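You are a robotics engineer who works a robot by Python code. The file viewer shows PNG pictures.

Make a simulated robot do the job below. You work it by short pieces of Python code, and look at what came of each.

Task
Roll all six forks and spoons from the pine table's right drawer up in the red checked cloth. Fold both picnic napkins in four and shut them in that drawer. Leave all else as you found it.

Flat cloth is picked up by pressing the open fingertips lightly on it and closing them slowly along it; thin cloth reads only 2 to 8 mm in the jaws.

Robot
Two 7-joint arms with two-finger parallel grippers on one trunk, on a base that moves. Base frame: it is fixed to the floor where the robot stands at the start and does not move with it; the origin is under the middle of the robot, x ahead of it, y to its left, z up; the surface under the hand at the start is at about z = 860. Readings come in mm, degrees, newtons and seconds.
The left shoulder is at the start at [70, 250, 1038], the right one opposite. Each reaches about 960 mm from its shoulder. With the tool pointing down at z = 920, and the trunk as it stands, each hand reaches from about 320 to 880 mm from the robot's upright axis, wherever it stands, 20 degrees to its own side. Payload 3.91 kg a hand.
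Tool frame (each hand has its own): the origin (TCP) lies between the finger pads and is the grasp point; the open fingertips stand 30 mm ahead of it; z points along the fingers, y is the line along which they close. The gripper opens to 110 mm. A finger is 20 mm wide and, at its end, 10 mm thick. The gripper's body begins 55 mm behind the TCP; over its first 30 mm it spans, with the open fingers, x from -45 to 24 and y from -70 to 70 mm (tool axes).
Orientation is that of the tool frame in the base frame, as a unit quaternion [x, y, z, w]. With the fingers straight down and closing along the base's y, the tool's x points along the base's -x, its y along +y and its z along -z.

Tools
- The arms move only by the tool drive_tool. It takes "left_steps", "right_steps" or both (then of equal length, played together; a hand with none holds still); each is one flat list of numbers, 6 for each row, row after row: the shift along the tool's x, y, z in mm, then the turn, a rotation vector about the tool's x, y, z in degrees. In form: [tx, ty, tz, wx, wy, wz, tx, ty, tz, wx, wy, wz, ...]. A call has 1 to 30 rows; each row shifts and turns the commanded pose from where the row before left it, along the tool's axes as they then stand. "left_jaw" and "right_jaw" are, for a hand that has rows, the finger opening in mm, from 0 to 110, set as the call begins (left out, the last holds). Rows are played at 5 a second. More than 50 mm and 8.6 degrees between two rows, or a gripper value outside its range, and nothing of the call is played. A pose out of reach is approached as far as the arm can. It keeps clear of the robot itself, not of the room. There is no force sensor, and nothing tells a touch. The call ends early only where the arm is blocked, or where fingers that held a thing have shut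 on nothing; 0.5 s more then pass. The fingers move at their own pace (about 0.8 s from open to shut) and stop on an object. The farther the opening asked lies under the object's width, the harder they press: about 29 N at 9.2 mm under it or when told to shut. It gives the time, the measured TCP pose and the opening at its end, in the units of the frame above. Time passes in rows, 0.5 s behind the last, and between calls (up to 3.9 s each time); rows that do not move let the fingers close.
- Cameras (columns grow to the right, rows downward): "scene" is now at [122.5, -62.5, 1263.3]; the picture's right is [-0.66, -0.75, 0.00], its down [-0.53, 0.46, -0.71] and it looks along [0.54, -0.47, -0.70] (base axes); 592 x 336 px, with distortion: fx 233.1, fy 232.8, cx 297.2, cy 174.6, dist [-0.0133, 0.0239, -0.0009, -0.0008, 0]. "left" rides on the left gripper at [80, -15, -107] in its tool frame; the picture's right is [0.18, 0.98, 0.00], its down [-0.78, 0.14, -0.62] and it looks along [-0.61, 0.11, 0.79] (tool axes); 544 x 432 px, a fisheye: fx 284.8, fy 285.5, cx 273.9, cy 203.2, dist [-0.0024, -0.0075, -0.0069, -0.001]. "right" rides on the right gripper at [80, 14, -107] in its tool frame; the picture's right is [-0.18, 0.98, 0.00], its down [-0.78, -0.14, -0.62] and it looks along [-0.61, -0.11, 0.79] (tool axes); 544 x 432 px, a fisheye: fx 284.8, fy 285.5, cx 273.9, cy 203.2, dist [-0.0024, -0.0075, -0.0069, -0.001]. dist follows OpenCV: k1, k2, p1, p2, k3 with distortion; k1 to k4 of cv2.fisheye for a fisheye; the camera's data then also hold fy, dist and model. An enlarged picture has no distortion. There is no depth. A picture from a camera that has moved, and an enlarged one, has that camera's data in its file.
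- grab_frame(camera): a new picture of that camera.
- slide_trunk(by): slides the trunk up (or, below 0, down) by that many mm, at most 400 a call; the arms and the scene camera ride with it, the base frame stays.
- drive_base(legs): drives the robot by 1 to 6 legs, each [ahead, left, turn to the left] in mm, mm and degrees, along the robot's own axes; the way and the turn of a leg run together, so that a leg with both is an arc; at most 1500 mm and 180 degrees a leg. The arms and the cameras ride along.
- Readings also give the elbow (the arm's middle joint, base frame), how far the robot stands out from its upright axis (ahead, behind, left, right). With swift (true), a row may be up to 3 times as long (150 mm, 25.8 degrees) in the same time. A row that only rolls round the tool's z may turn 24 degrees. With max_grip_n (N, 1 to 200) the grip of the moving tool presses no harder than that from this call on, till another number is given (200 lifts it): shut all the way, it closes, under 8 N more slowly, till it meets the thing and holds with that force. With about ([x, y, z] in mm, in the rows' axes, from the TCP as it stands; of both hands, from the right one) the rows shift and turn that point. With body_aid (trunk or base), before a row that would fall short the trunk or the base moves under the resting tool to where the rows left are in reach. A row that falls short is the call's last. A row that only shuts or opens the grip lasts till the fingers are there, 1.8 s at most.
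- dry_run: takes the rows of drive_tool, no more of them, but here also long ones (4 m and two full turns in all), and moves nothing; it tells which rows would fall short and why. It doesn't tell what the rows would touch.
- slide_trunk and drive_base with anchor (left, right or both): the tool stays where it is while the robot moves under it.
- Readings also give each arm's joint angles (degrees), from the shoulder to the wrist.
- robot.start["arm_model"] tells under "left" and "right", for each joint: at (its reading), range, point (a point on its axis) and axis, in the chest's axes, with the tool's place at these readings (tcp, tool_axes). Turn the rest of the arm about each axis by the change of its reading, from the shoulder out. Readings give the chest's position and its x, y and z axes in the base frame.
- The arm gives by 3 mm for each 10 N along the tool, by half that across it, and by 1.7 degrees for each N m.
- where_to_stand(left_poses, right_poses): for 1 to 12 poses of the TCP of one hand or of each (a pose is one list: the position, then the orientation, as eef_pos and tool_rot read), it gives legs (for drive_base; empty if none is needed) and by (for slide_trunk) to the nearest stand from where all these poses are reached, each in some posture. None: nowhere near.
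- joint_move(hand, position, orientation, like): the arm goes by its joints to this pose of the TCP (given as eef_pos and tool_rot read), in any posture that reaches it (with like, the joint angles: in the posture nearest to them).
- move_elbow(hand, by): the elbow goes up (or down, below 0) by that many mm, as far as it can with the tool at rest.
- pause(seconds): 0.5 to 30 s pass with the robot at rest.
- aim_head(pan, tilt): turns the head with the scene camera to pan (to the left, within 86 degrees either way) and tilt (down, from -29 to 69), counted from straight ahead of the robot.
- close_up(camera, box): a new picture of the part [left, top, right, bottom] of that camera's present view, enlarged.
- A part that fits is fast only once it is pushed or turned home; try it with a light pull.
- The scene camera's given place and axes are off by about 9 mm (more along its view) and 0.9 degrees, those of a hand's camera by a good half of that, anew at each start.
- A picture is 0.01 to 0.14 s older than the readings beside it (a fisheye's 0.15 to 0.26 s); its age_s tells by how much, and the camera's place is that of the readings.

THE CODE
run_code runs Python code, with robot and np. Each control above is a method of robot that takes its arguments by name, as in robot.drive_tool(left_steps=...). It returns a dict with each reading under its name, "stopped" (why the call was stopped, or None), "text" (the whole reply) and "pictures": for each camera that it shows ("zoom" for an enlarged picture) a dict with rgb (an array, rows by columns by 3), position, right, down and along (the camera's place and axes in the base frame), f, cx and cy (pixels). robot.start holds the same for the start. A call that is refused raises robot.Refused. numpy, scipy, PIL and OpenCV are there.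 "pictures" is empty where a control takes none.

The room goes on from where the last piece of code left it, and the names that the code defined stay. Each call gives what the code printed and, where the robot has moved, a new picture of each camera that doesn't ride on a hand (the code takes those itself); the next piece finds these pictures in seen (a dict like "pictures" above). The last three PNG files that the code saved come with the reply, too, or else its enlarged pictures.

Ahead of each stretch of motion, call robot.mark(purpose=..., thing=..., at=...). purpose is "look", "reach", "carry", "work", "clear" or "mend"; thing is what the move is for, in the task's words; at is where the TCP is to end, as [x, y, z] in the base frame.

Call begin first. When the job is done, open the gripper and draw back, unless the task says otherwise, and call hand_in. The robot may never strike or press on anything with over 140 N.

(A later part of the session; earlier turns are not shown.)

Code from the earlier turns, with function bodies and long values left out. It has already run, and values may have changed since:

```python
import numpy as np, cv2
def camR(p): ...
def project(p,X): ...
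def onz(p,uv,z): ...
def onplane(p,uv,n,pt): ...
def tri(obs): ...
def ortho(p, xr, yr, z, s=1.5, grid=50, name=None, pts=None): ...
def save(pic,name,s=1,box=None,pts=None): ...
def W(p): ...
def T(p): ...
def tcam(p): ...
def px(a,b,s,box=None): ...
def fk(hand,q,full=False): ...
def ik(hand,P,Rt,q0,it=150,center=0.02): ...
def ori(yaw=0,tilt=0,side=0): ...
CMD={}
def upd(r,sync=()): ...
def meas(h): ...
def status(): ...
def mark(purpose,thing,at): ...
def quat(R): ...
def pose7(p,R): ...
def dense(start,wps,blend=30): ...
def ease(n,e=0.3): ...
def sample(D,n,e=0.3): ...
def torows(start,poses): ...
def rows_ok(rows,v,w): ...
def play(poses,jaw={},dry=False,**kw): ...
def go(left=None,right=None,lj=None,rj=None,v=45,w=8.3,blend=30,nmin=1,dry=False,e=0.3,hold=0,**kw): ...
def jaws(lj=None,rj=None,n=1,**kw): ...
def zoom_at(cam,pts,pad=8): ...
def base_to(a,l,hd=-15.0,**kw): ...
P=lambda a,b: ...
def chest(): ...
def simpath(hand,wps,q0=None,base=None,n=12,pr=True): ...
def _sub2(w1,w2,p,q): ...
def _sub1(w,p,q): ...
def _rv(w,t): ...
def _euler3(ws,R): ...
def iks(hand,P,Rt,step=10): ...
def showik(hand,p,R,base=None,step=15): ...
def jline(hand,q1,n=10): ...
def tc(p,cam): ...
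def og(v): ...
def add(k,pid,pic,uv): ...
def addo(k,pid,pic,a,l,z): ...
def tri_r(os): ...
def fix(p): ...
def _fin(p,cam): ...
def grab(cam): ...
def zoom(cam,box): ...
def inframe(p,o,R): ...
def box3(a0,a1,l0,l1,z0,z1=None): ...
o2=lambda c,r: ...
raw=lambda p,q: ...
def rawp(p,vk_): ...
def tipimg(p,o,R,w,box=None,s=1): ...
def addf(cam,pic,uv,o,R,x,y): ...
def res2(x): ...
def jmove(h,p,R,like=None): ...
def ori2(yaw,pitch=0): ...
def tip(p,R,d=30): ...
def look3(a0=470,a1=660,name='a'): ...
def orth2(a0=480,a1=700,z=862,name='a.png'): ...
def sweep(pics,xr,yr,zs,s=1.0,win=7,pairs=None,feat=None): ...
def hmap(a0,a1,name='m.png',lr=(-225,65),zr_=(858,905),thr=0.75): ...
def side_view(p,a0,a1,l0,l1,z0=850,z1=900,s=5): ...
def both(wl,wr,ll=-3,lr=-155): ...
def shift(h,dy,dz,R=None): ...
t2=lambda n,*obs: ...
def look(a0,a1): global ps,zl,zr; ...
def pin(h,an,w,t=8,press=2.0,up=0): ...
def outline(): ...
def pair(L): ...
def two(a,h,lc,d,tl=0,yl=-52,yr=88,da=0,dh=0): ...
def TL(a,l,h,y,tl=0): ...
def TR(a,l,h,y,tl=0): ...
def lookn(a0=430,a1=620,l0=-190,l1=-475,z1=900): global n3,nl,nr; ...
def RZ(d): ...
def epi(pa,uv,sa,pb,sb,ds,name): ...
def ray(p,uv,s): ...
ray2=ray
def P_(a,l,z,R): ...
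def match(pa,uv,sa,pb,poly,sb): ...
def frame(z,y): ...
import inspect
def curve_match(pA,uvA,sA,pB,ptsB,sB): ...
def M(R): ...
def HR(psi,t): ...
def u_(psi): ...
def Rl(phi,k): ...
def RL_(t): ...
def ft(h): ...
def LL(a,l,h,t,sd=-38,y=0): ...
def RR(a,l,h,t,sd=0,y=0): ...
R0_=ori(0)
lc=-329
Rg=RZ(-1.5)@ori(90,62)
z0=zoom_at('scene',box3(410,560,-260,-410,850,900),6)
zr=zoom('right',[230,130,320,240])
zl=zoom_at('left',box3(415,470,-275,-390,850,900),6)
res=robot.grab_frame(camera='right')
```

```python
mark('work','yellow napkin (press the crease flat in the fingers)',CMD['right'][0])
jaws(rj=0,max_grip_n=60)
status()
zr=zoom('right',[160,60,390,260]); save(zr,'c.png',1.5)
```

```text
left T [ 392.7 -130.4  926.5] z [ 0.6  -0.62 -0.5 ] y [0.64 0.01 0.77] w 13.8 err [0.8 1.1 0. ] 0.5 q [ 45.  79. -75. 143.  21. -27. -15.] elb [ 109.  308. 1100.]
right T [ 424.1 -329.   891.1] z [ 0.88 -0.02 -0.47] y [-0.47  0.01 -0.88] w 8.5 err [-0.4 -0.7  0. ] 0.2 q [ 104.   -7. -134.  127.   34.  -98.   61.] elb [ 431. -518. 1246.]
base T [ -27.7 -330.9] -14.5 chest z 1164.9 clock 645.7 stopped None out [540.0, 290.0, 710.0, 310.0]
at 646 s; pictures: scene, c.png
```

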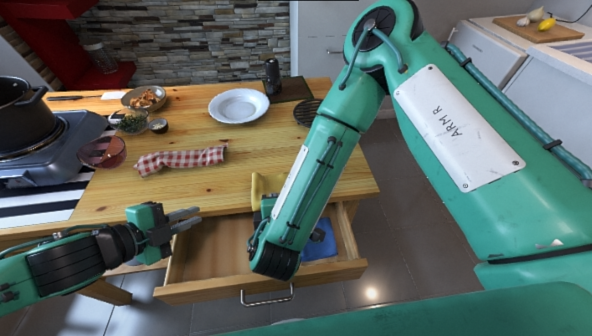

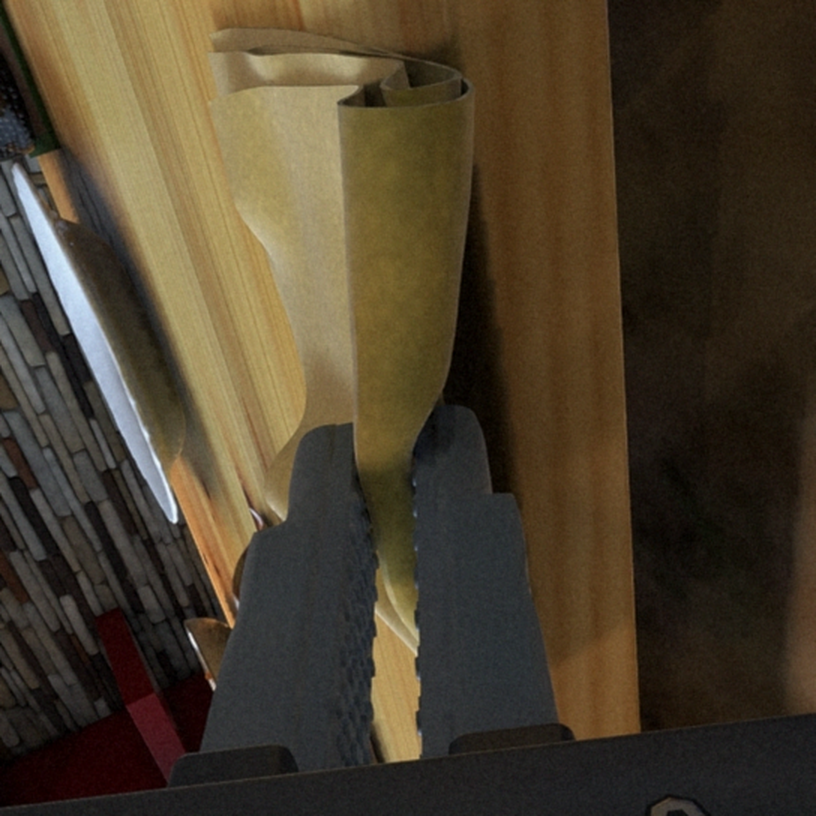

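```python
mark('carry','yellow napkin',P_(380,-320,744,ori(0,0,24))[0])
go(right=[TR(440,lc,50,89,46),TR(425,lc,85,89,26)],v=14,w=6,hold=2,max_grip_n=29)
status()
zr=zoom('right',[160,40,390,260]); save(zr,'c.png',1.5)
zl=zoom_at('left',box3(400,540,-265,-400,850,960),6); save(zl,'b.png',1.5)
```

```text
left T [ 392.8 -130.4  926.4] z [ 0.6  -0.62 -0.5 ] y [0.64 0.01 0.76] w 13.8 err [ 0.9  1.2 -0.1] 0.4 q [ 44.  79. -75. 143.  20. -27. -15.] elb [ 109.  308. 1101.]
right T [ 411.4 -329.   971.6] z [ 0.44 -0.   -0.9 ] y [-0.9   0.02 -0.44] w 8.3 err [-0.5 -0.   1. ] 0.3 q [ 115.   12. -116.  127.   73.  -70.   30.] elb [ 405. -642. 1327.]
base T [ -27.7 -330.9] -14.5 chest z 1166.5 clock 647.8 stopped None out [510.0, 290.0, 710.0, 390.0]
at 649 s; pictures: scene, c.png, b.png
```

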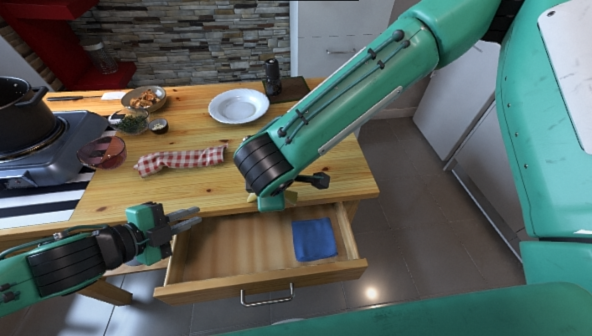

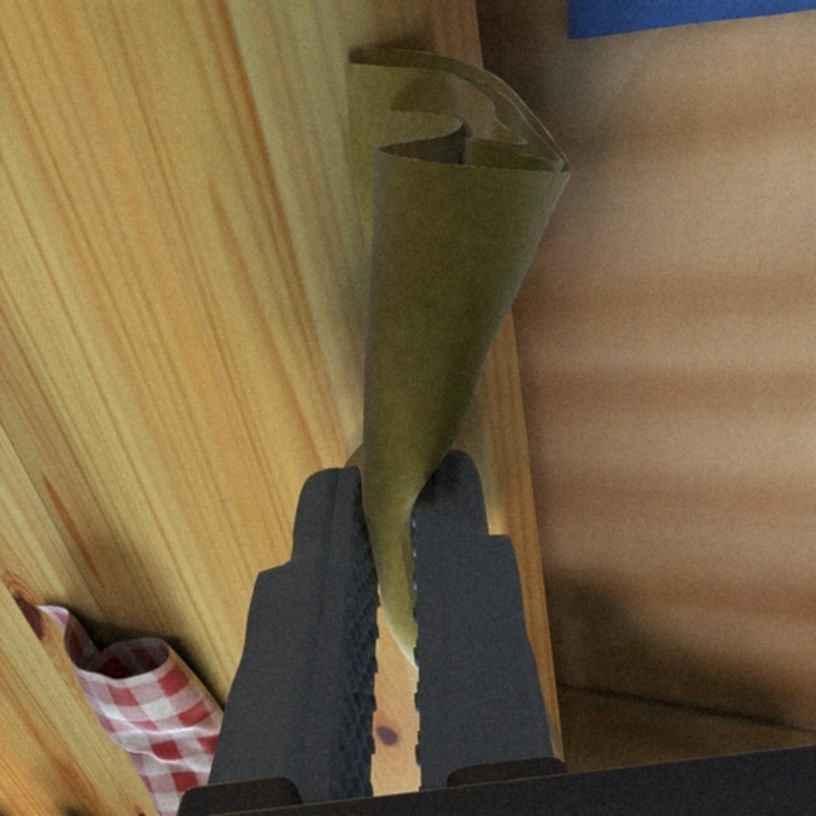

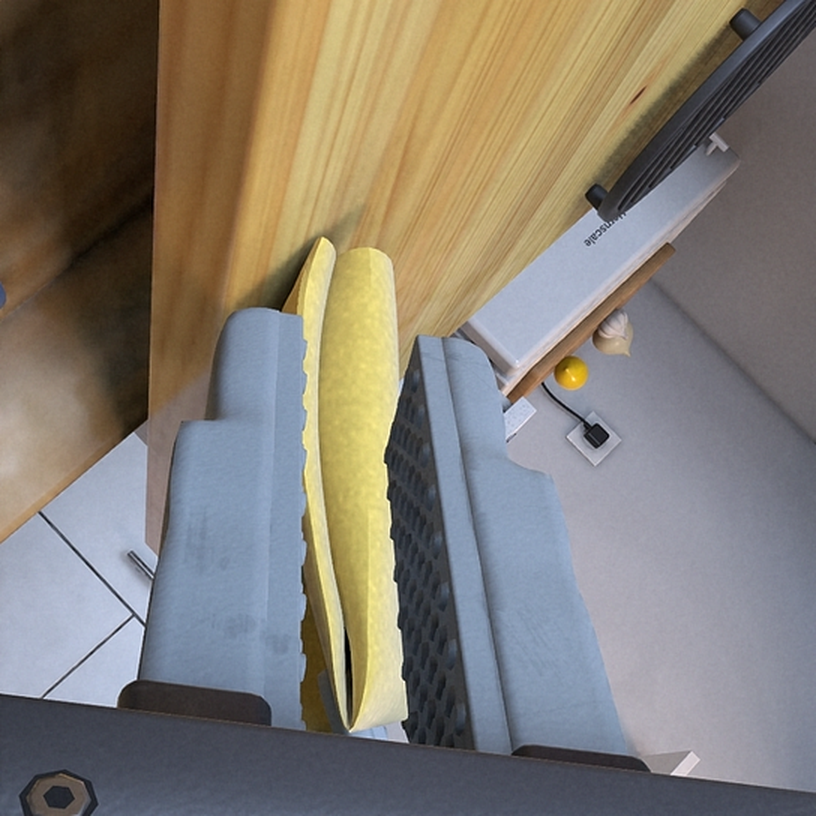

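```python
mark('carry','yellow napkin',P_(372,-205,748,ori(0,0,-30))[0])
go(left=[LL(402,-70,70,48),LL(395,30,105,42)],right=[TR(424,lc,106,89,15),TR(418,lc,122,84,6)],v=35,w=6,hold=2)
status()
zr=zoom('right',[160,40,390,260]); save(zr,'c.png',1.5)
zl=zoom_at('left',box3(390,470,-265,-400,860,1000),4); save(zl,'b.png',1.5)
z0=zoom_at('scene',box3(400,450,-255,-410,860,1000),6); save(z0,'a.png',1.8)
carry=[TR(392,-325,120,52,2),P_(374,-320,935,ori(14,0,-12)),P_(372,-316,860,ori(0,0,-27))]
lay=[P_(372,-312,832,ori(0,0,-30)),P_(372,-290,816,ori(0,0,-30)),P_(372,-258,790,ori(0,0,-30)),P_(372,-228,764,ori(0,0,-30)),P_(372,-202,748,ori(0,0,-30))]
go(right=carry+lay+[P_(372,-178,760,ori(0,0,-28)),P_(372,-170,830,ori(0,0,-15))],dry=True)
```

```text
left T [379.5  49.4 985. ] z [ 0.53 -0.61 -0.59] y [0.75 0.   0.67] w 13.8 err [ 0.4  0.9 -0.9] 0.3 q [  56.  107.  -75.  132.  130.  -25. -112.] elb [ -41.  306. 1226.]
right T [ 414.3 -329.3 1010.4] z [ 0.1   0.   -0.99] y [-0.99  0.11 -0.1 ] w 8.3 err [-0.5 -0.3 -0. ] 0.2 q [ 115.   18. -109.  118.  100.  -71.   12.] elb [ 398. -682. 1321.]
base T [ -27.7 -330.9] -14.5 chest z 1165.1 clock 652.0 stopped None out [500.0, 290.0, 710.0, 420.0]
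DRY every row is in reach
at 654 s; pictures: scene, c.png, b.png, a.png
```

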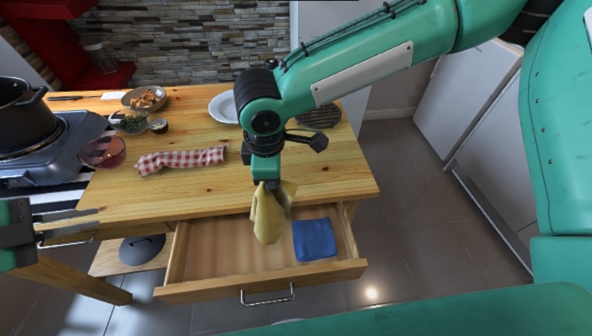

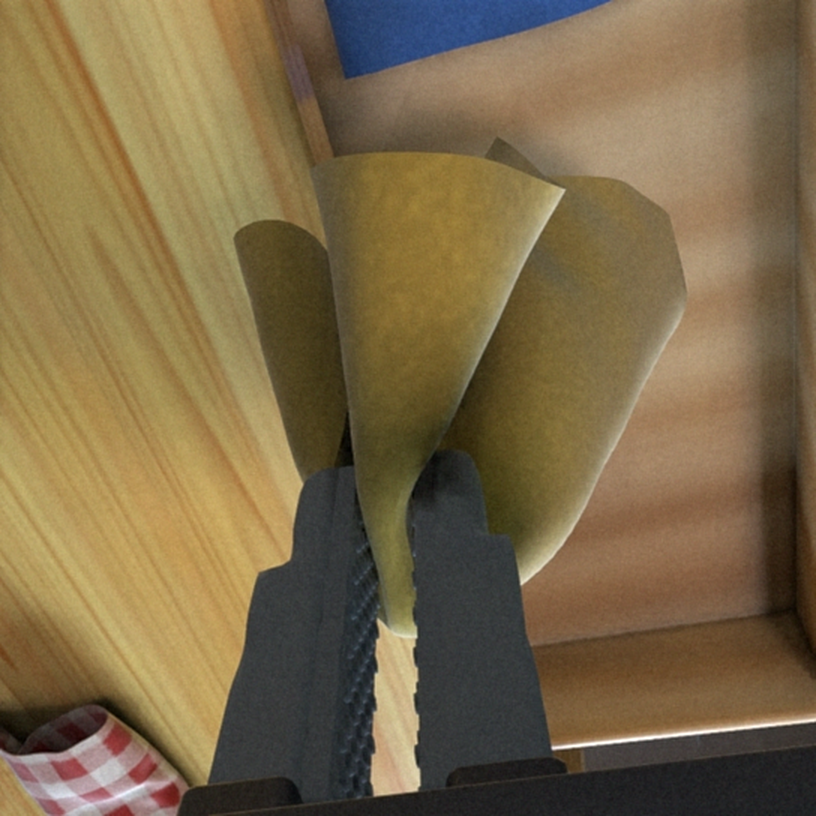

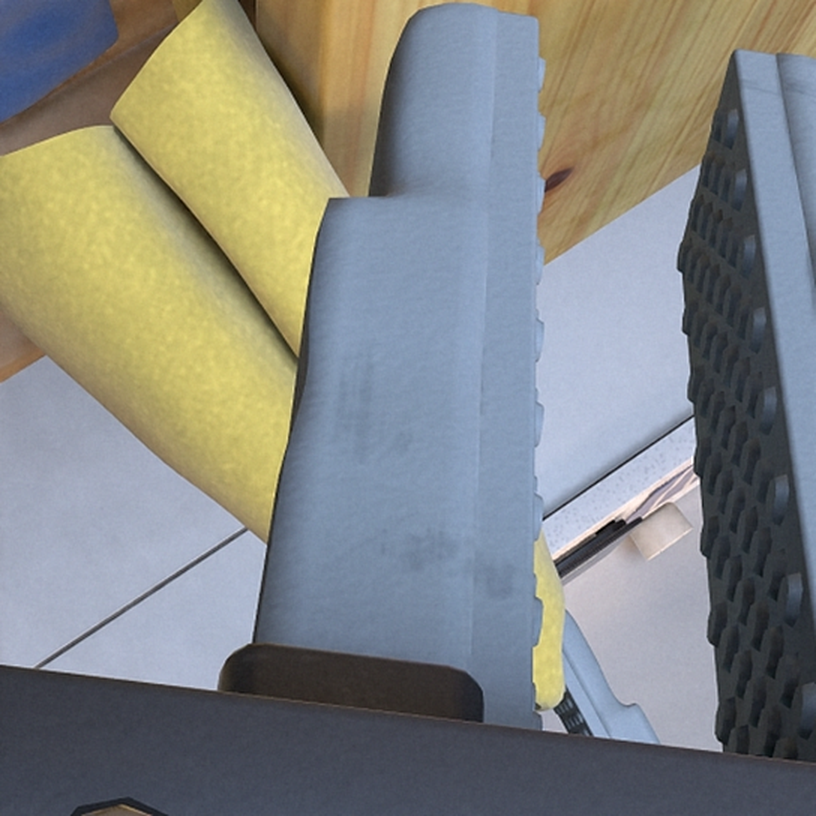

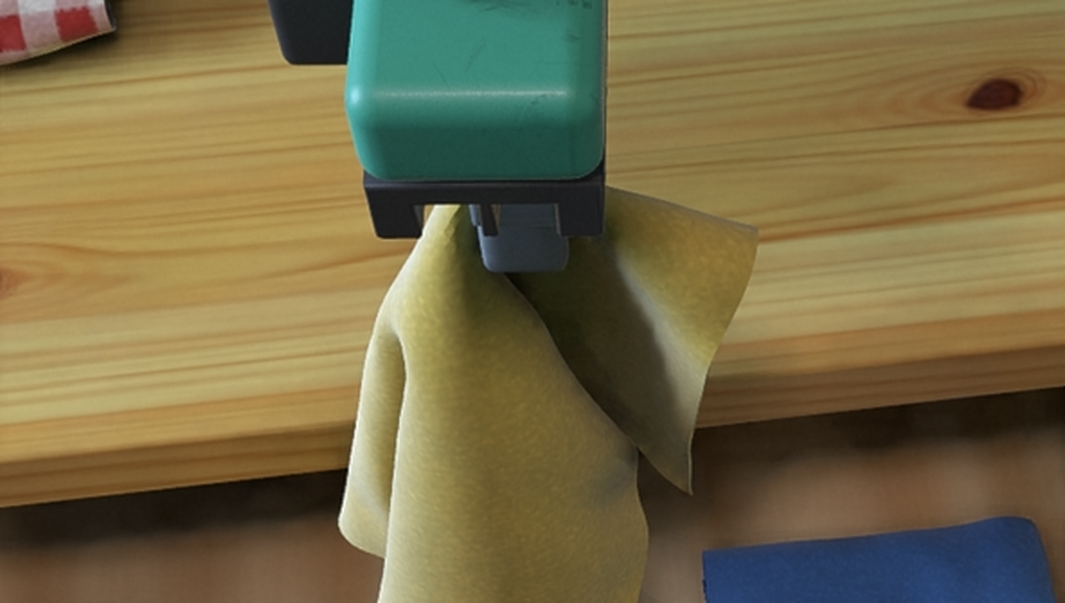

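```python
z0=zoom_at('scene',box3(360,470,-240,-420,750,1000),4); save(z0,'a.png',1.8)
l=grab('left'); save(l,'l.png',2)
zr=zoom('right',[190,50,380,240]); save(zr,'c.png',1.6)
```

```text
at 654 s; pictures: a.png, l.png, c.png
```

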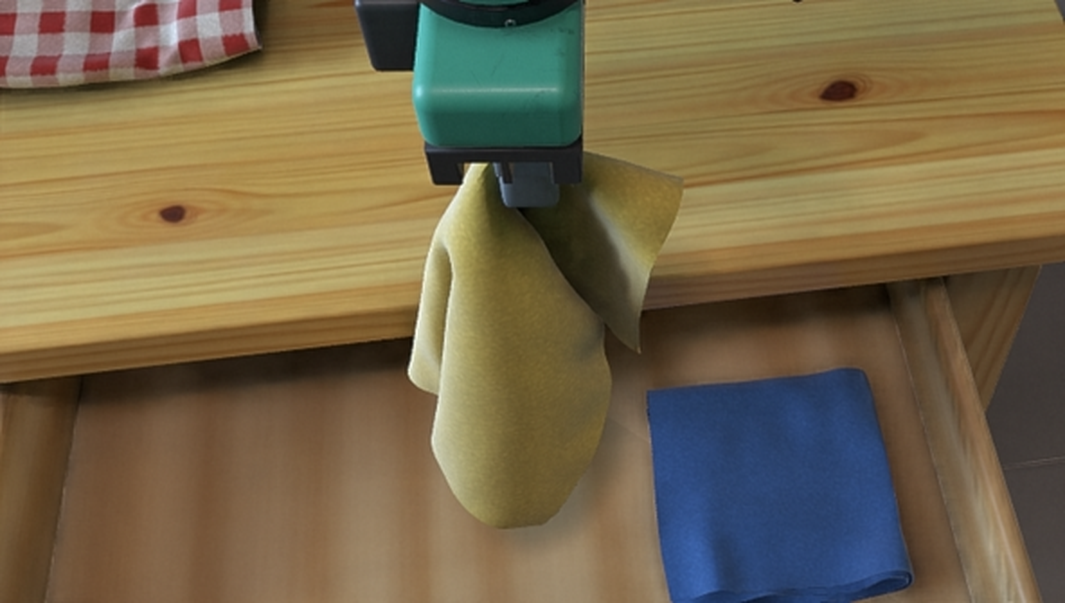

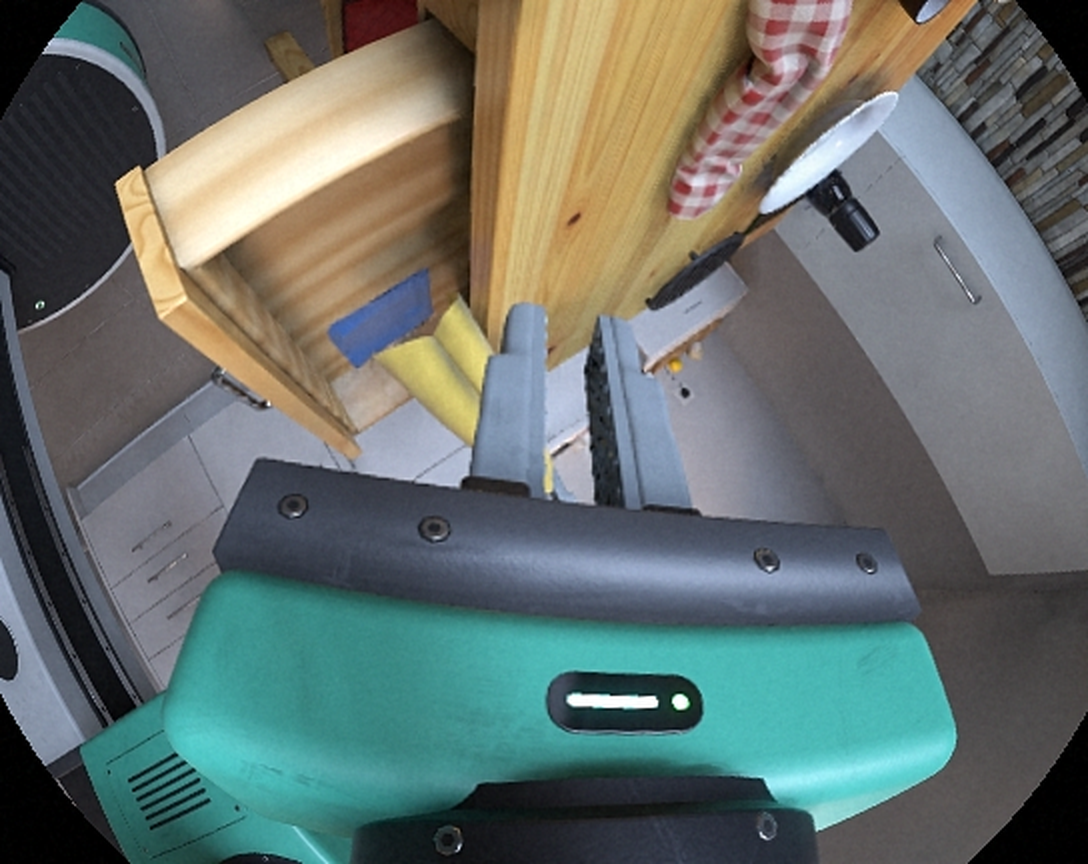

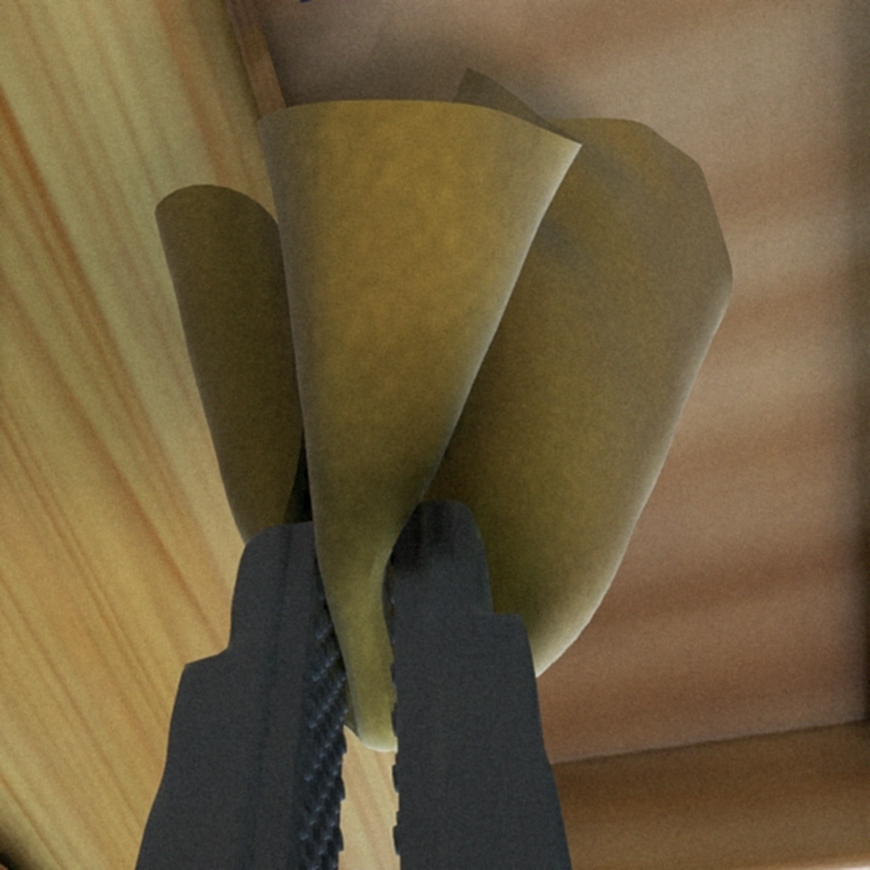

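```python
Pc=t2('P',(z0,(641,354),1.8),(zr,(468,68),1.6))
print(t2('hemtop',(z0,(683,180),1.8),(zr,(582,146),1.6)))
z1=zoom_at('scene',box3(380,440,-320,-400,830,990),2); save(z1,'a.png',1.8)
z2=zoom('right',[270,55,340,110]); save(z2,'b.png',1.6)
z3=zoom('left',[175,130,260,230]); save(z3,'c.png',1.6)
```

```text
P [ 399.1 -366.7  871.9] [0.2, 0.2]
hemtop [ 381.5 -382.6 1018.3] [0.5, 0.5]
[ 381.50251326 -382.6014102  1018.27450276]
at 654 s; pictures: a.png, b.png, c.png
```

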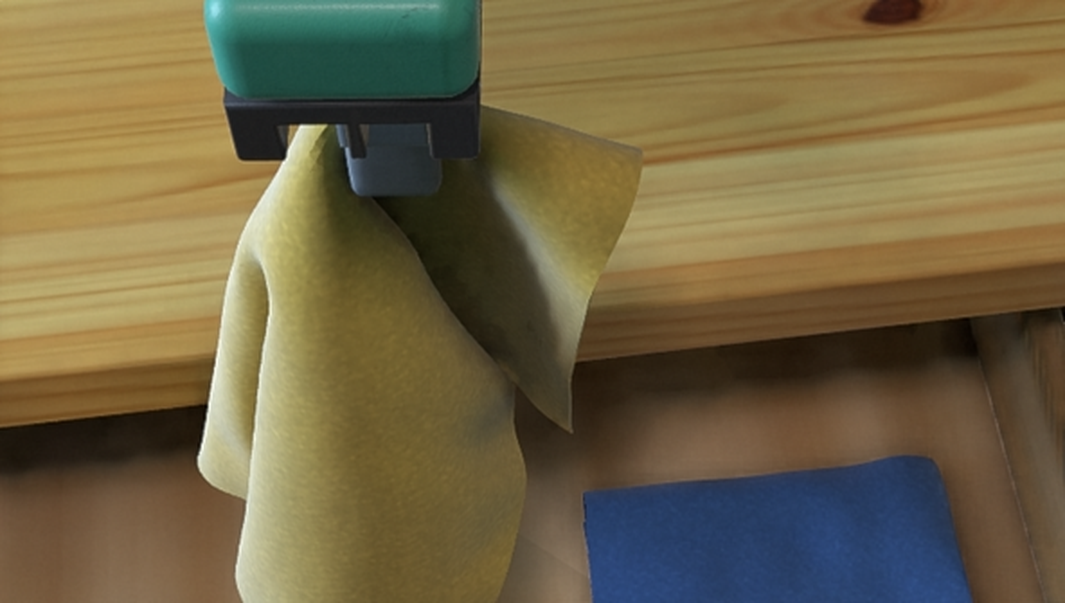

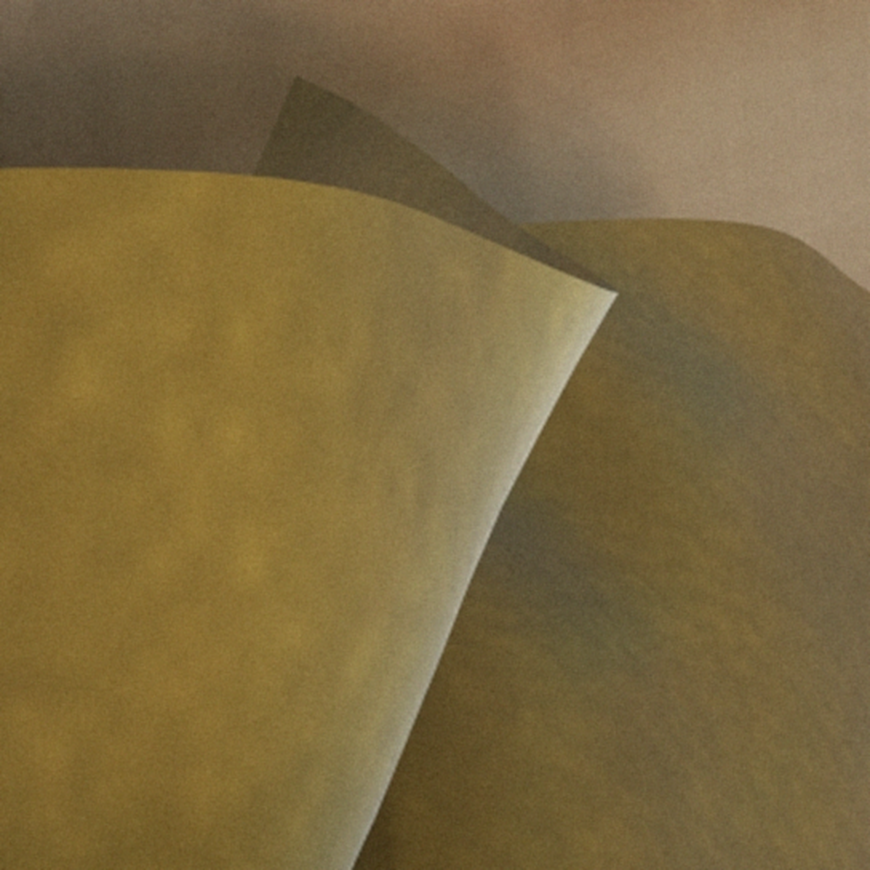

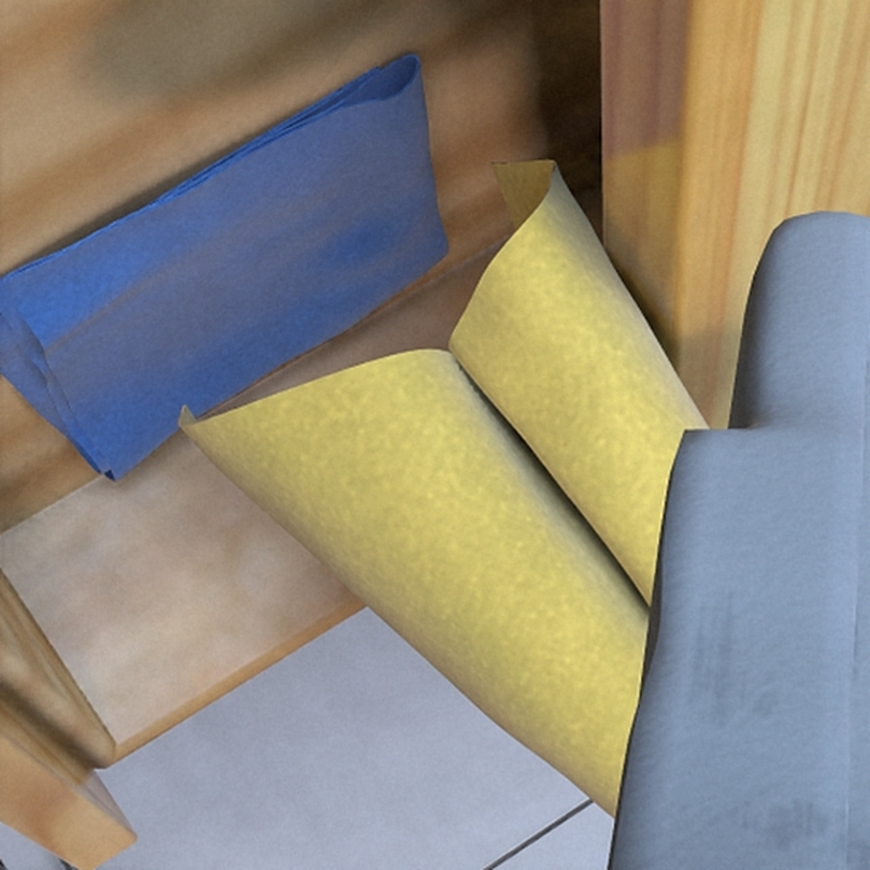

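```python
Rp=[P_(420,-333,1050,ori(115,3)),P_(440,-338,1110,ori(170)),P_(465,-340,1128,ori(232))]
Lp=[LL(420,-20,120,25,-48),P_(450,-90,1005,ori(-88,8,-62)),P_(480,-165,1025,HR(-80,80))]
go(left=Lp,right=Rp,dry=True,v=30,w=8.3)
go(left=Lp+[P_(510,-335,1028,HR(-78,84))],dry=True)
```

```text
DRY every row is in reach
DRY every row is in reach
at 654 s; pictures: scene
```

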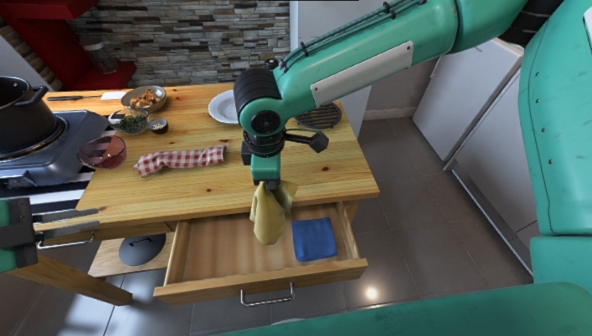

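```python
s=grab('scene'); print('pot',onz(s,(48,92),1080).round(),onz(s,(55,125),960).round(),'stove',onz(s,(108,122),930).round())
Rp=[P_(408,-333,1050,ori(112,3)),P_(432,-338,1112,ori(168)),P_(465,-340,1128,ori(232))]
mark('mend','yellow napkin (turn a corner toward the left hand)',Rp[-1][0])
go(left=Lp,right=Rp,v=30,w=8.3,hold=4)
status()
z0=zoom_at('scene',box3(420,540,-240,-410,900,1140),4); save(z0,'a.png',1.8)
zl=zoom('left',[190,40,380,230]); save(zl,'b.png',1.7)
zr=zoom('right',[190,50,380,240]); save(zr,'c.png',1.6)
```

```text
pot [ 678.  168. 1080.] [721. 263. 960.] stove [764. 161. 930.]
left T [ 475.6 -134.3 1030.3] z [ 0.17 -0.97 -0.17] y [0.98 0.17 0.  ] w 13.8 err [0.7 1.6 0.1] 0.1 q [ 51.  71. -61. 118. 151. -37. -79.] elb [ 160.  291. 1079.]
right T [ 465.  -340.1 1158.1] z [-0.   -0.01 -1.  ] y [ 0.79 -0.61  0.  ] w 2.2 err [-0.  -0.1  0.1] 0.4 q [ 108.   21.  -83.  102.  109.  -99. -148.] elb [ 406. -702. 1286.]
base T [ -27.7 -330.9] -14.5 chest z 1165.3 clock 659.7 stopped None out [580.0, 290.0, 700.0, 440.0]
at 660 s; pictures: scene, a.png, b.png, c.png
```

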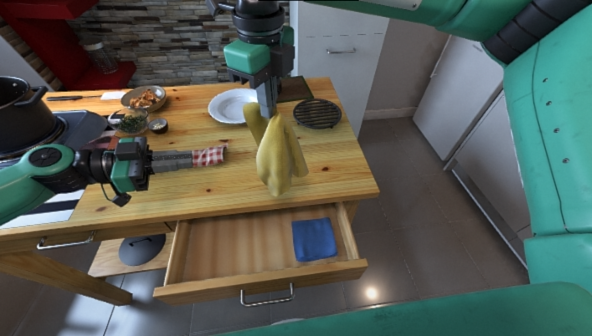

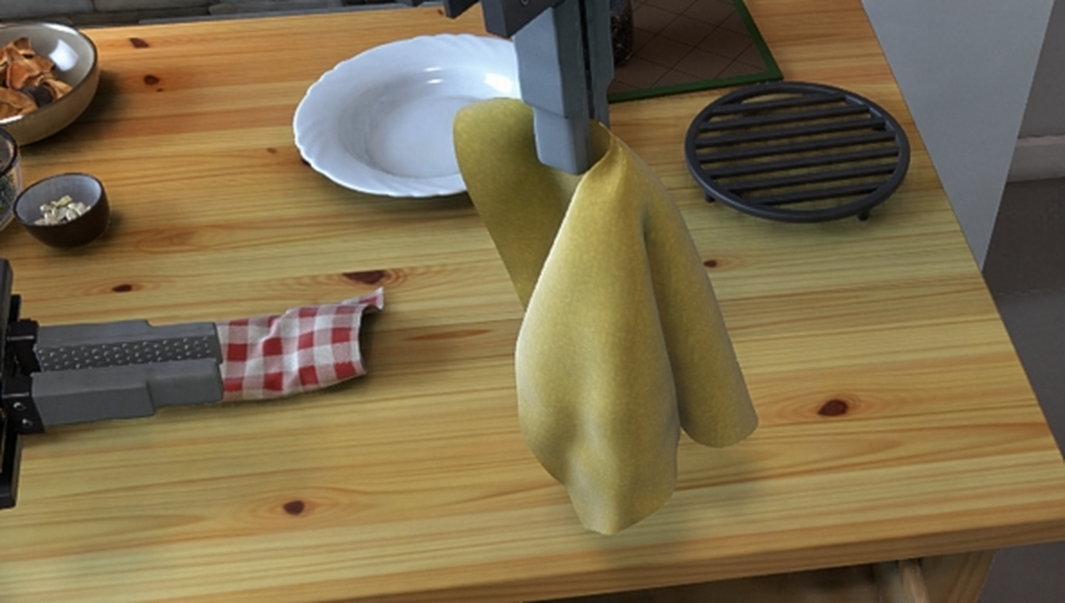

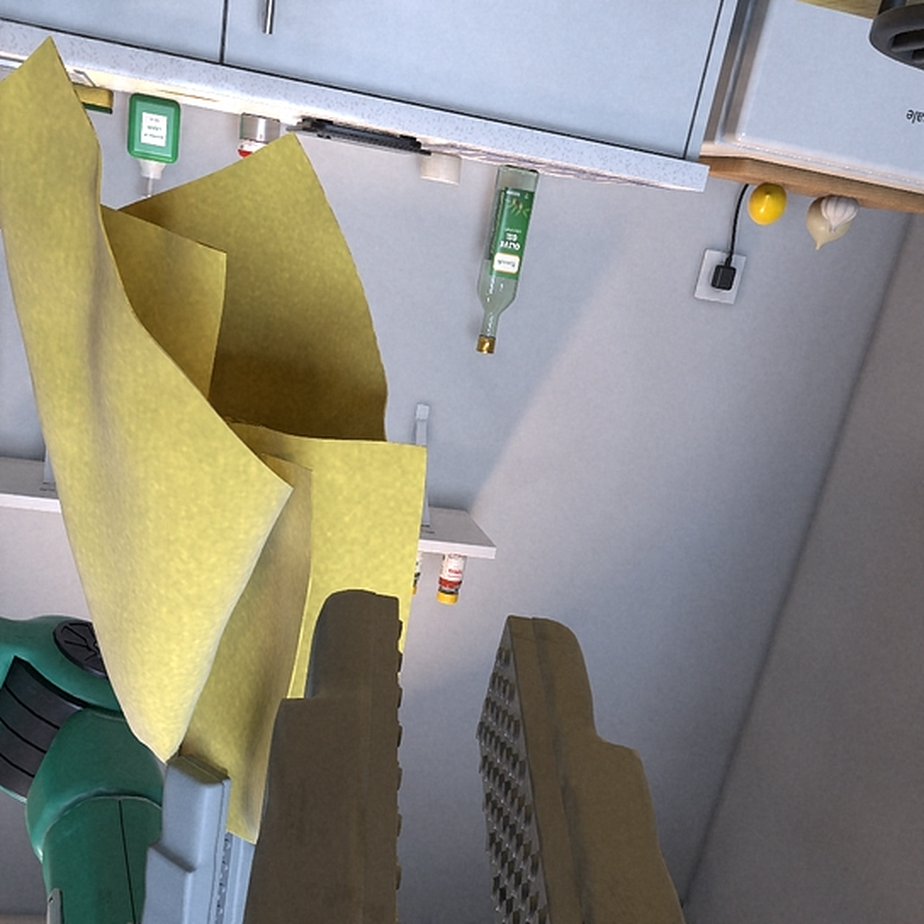

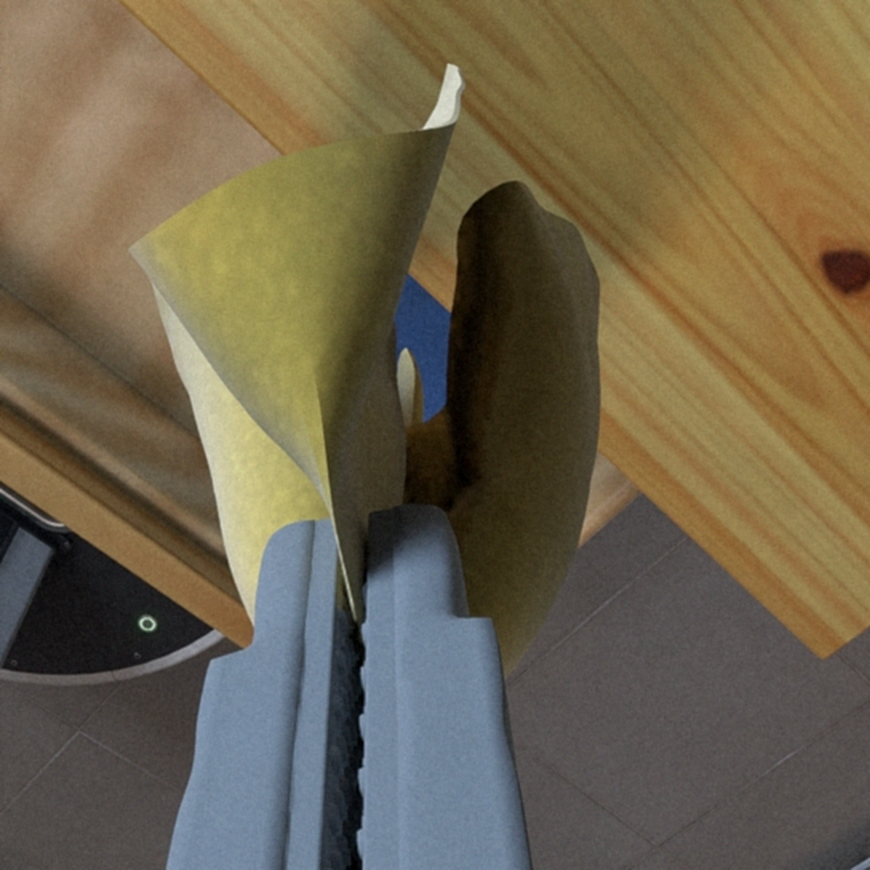

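```python
zl2=zoom('left',[230,110,300,180]); save(zl2,'b.png',1.7)
zr2=zoom('right',[260,55,320,150]); save(zr2,'c.png',1.6)
Pc=t2('P',(zl,(426,447),1.7),(zr,(451,65),1.6))
for nme,uv in [('Q',(292,488)),('Q2',(310,468)),('side',(330,440)),('side2',(232,423))]:
    o,d=ray2(zl,uv,1.7); print(nme,[(o+d*(L-o[1])/d[1]).round(0).tolist() for L in (-290,-310,-330,-350)])
```

```text
P [ 510.6 -320.2 1027.1] [2.6, 2.6]
Q [[475.0, -290.0, 1034.0], [478.0, -310.0, 1039.0], [481.0, -330.0, 1044.0], [484.0, -350.0, 1049.0]]
Q2 [[479.0, -290.0, 1029.0], [482.0, -310.0, 1034.0], [485.0, -330.0, 1038.0], [489.0, -350.0, 1043.0]]
side [[482.0, -290.0, 1022.0], [486.0, -310.0, 1026.0], [490.0, -330.0, 1030.0], [493.0, -350.0, 1035.0]]
side2 [[460.0, -290.0, 1022.0], [462.0, -310.0, 1026.0], [463.0, -330.0, 1030.0], [465.0, -350.0, 1034.0]]
at 660 s; pictures: b.png, c.png
```

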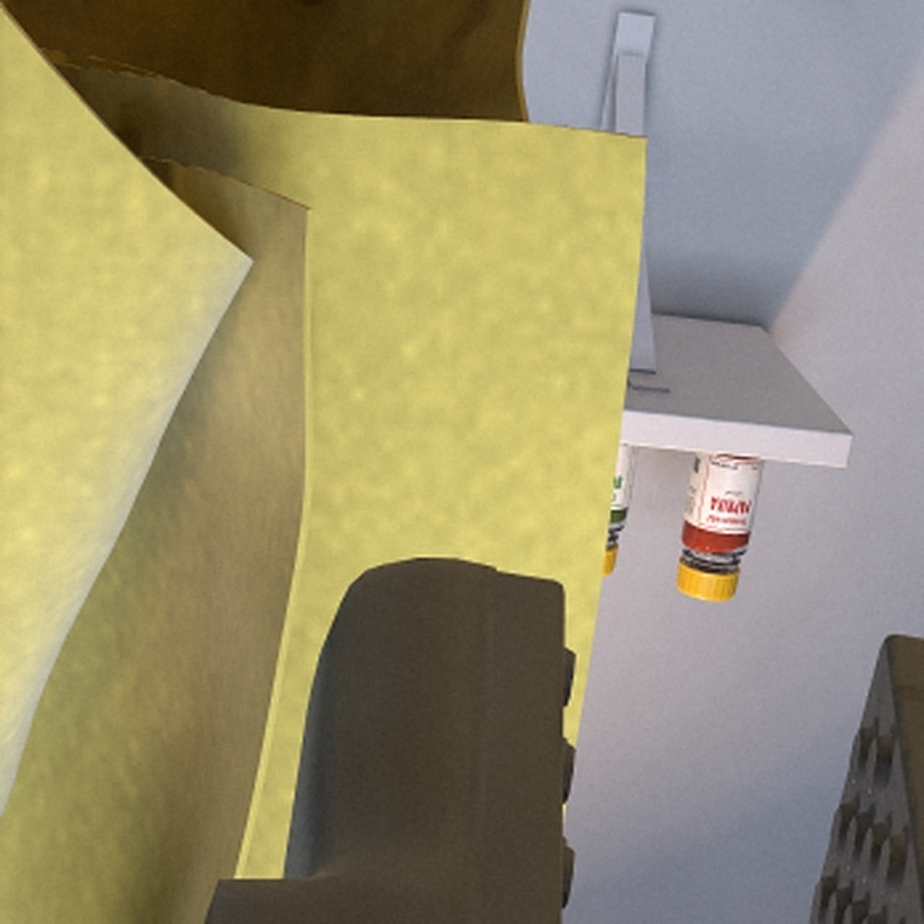

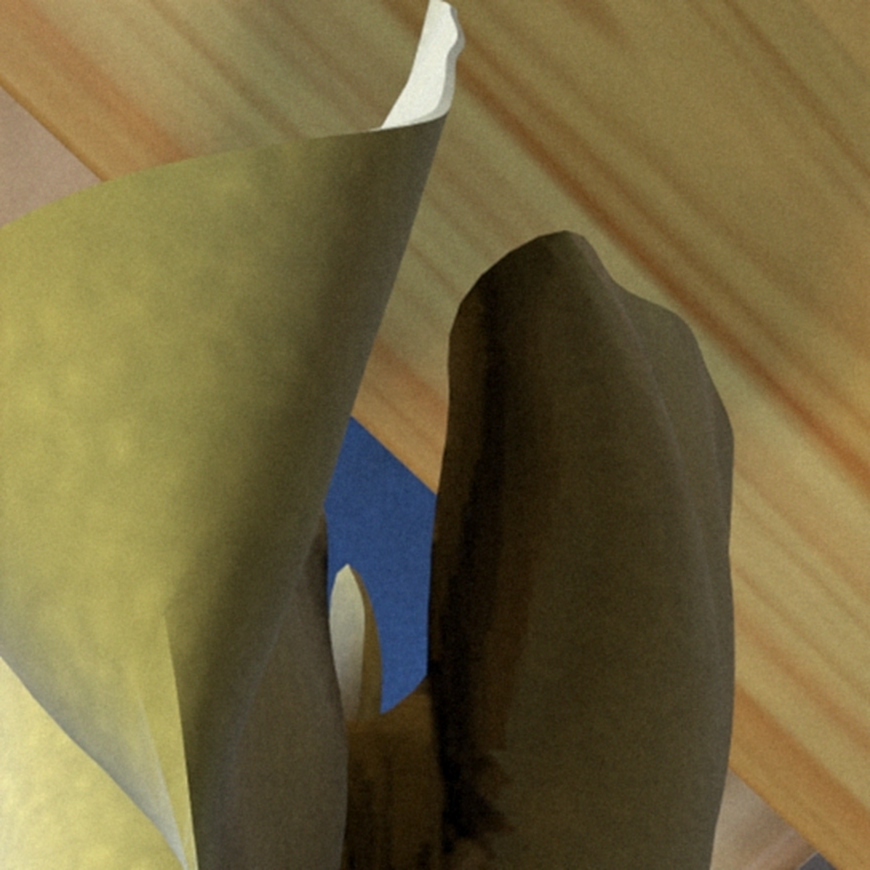

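```python
zr3=zoom('right',[275,45,315,100]); save(zr3,'c.png',1.4)
side_l=[(645,138),(520,122),(380,116),(240,103),(150,72),(60,64)]
for uv in [(432,2),(424,30),(415,60),(400,98),(385,126)]:
    b=curve_match(zr2,uv,1.6,zl2,side_l,1.7); print(uv,b[1].round(1),round(b[0],2),b[2].round())
hem_l=[(645,138),(630,370),(604,580),(578,740)]
for uv in [(455,10),(464,42),(452,90),(445,117)]:
    b=curve_match(zr2,uv,1.6,zl2,hem_l,1.7); print('hem',uv,b[1].round(1),round(b[0],2),b[2].round())
b=curve_match(z0,(523,300),1.8,zl2,hem_l,1.7); print(b)
b=curve_match(z0,(505,258),1.8,zl2,hem_l,1.7); print(b)
print('top',t2('top',(z0,(456,125),1.8),(zr,(130,247),1.6)))
```

```text
(432, 2) [ 507.8 -320.5 1027.2] 0.2 [585. 130.]
(424, 30) [ 505.7 -321.5 1027.4] 0.2 [559. 127.]
(415, 60) [ 503.3 -322.6 1027.6] 0.0 [529. 123.]
(400, 98) [ 500.4 -323.6 1028. ] 0.2 [496. 121.]
(385, 126) [ 497.7 -324.2 1028.4] 0.0 [462. 120.]
hem (455, 10) [ 513.8 -314.  1080.8] 3.4 [580. 729.]
hem (464, 42) [ 513.6 -315.6 1080.9] 4.8 [581. 723.]
hem (452, 90) [ 512.4 -316.5 1082.5] 7.6 [579. 734.]
hem (445, 117) [ 511.7 -317.  1083.3] 9.2 [578. 740.]
(np.float64(7.4), array([ 506.86943848, -305.1130591 , 1021.22543874]), array([645., 138.]))
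(np.float64(0.2), array([ 510.47407526, -300.57101812, 1041.3124202 ]), array([631.03448276, 354.        ]))
top [ 481.7 -292.9 1136.3] [0.9, 0.9]
top [ 481.73035876 -292.88021593 1136.26297214]
at 660 s; pictures: c.png
```

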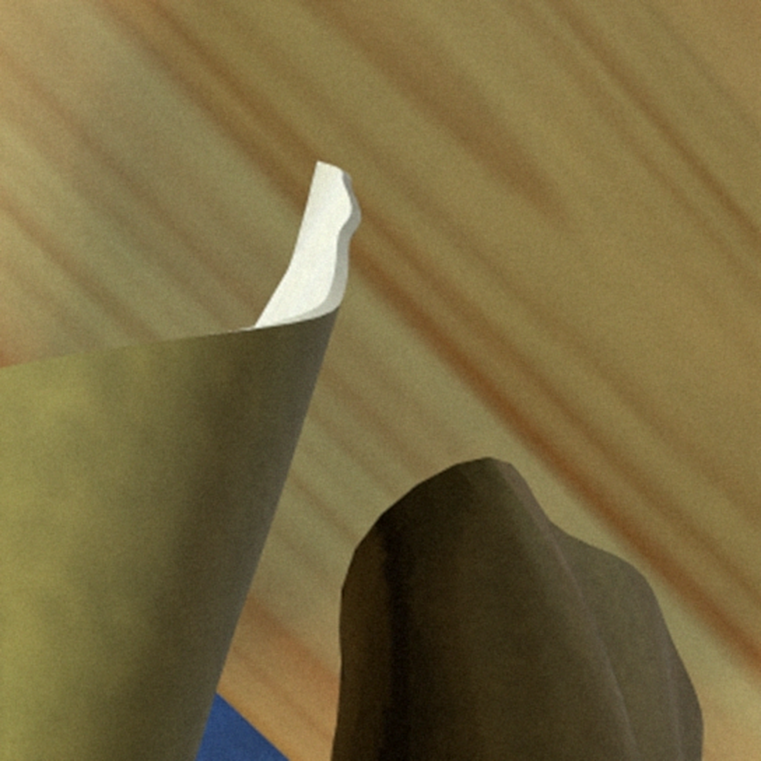

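```python
Rp=[P_(440,-340,1128,ori(248)),P_(415,-340,1128,ori(262))]
Pn=np.array([415,-340,0])+RZ(30)@np.array([45.6,19.8,1027]); print(Pn)
Rg=HR(-124,84)
Lp=[P_(490,-215,1038,HR(-102,82)),P_(*(Pn+[0,0,14]-Rg[:,2]*50),Rg)]
go(left=Lp,right=Rp,dry=True,v=25,w=7)
go(left=Lp+[P_(*(Pn+[0,0,14]+Rg[:,2]*22),Rg)],dry=True)
```

```text
[ 444.59075841 -300.05269701 1027.        ]
DRY every row is in reach
DRY every row is in reach
at 660 s; pictures: scene
```

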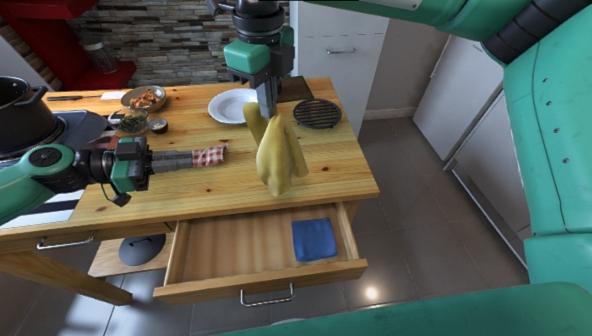

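```python
mark('mend','yellow napkin (reach for a corner to refold it)',Lp[-1][0])
go(left=Lp,right=Rp,lj=26,v=25,w=7,hold=3)
status()
zl=zoom('left',[200,70,370,240]); save(zl,'b.png',1.7)
zr=zoom('right',[230,40,340,170]); save(zr,'c.png',1.5)
z0=zoom_at('scene',box3(400,500,-240,-380,980,1140),4); save(z0,'a.png',1.8)
```

```text
left T [ 490.  -233.4 1050.1] z [-0.55 -0.83 -0.1 ] y [ 0.83 -0.56  0.  ] w 25.8 err [0.9 0.7 0.7] 0.3 q [ 58.  39. -57.  93. 148. -82. -77.] elb [ 315.  161. 1004.]
right T [ 414.7 -340.  1158.3] z [-0. -0. -1.] y [ 0.99 -0.14 -0.  ] w 2.2 err [-0.3 -0.   0.3] 0.1 q [ 106.   21.  -79.  110.  110. -101. -169.] elb [ 408. -703. 1276.]
base T [ -27.7 -330.9] -14.5 chest z 1165.2 clock 662.7 stopped None out [690.0, 290.0, 580.0, 440.0]
at 663 s; pictures: scene, b.png, c.png, a.png
```

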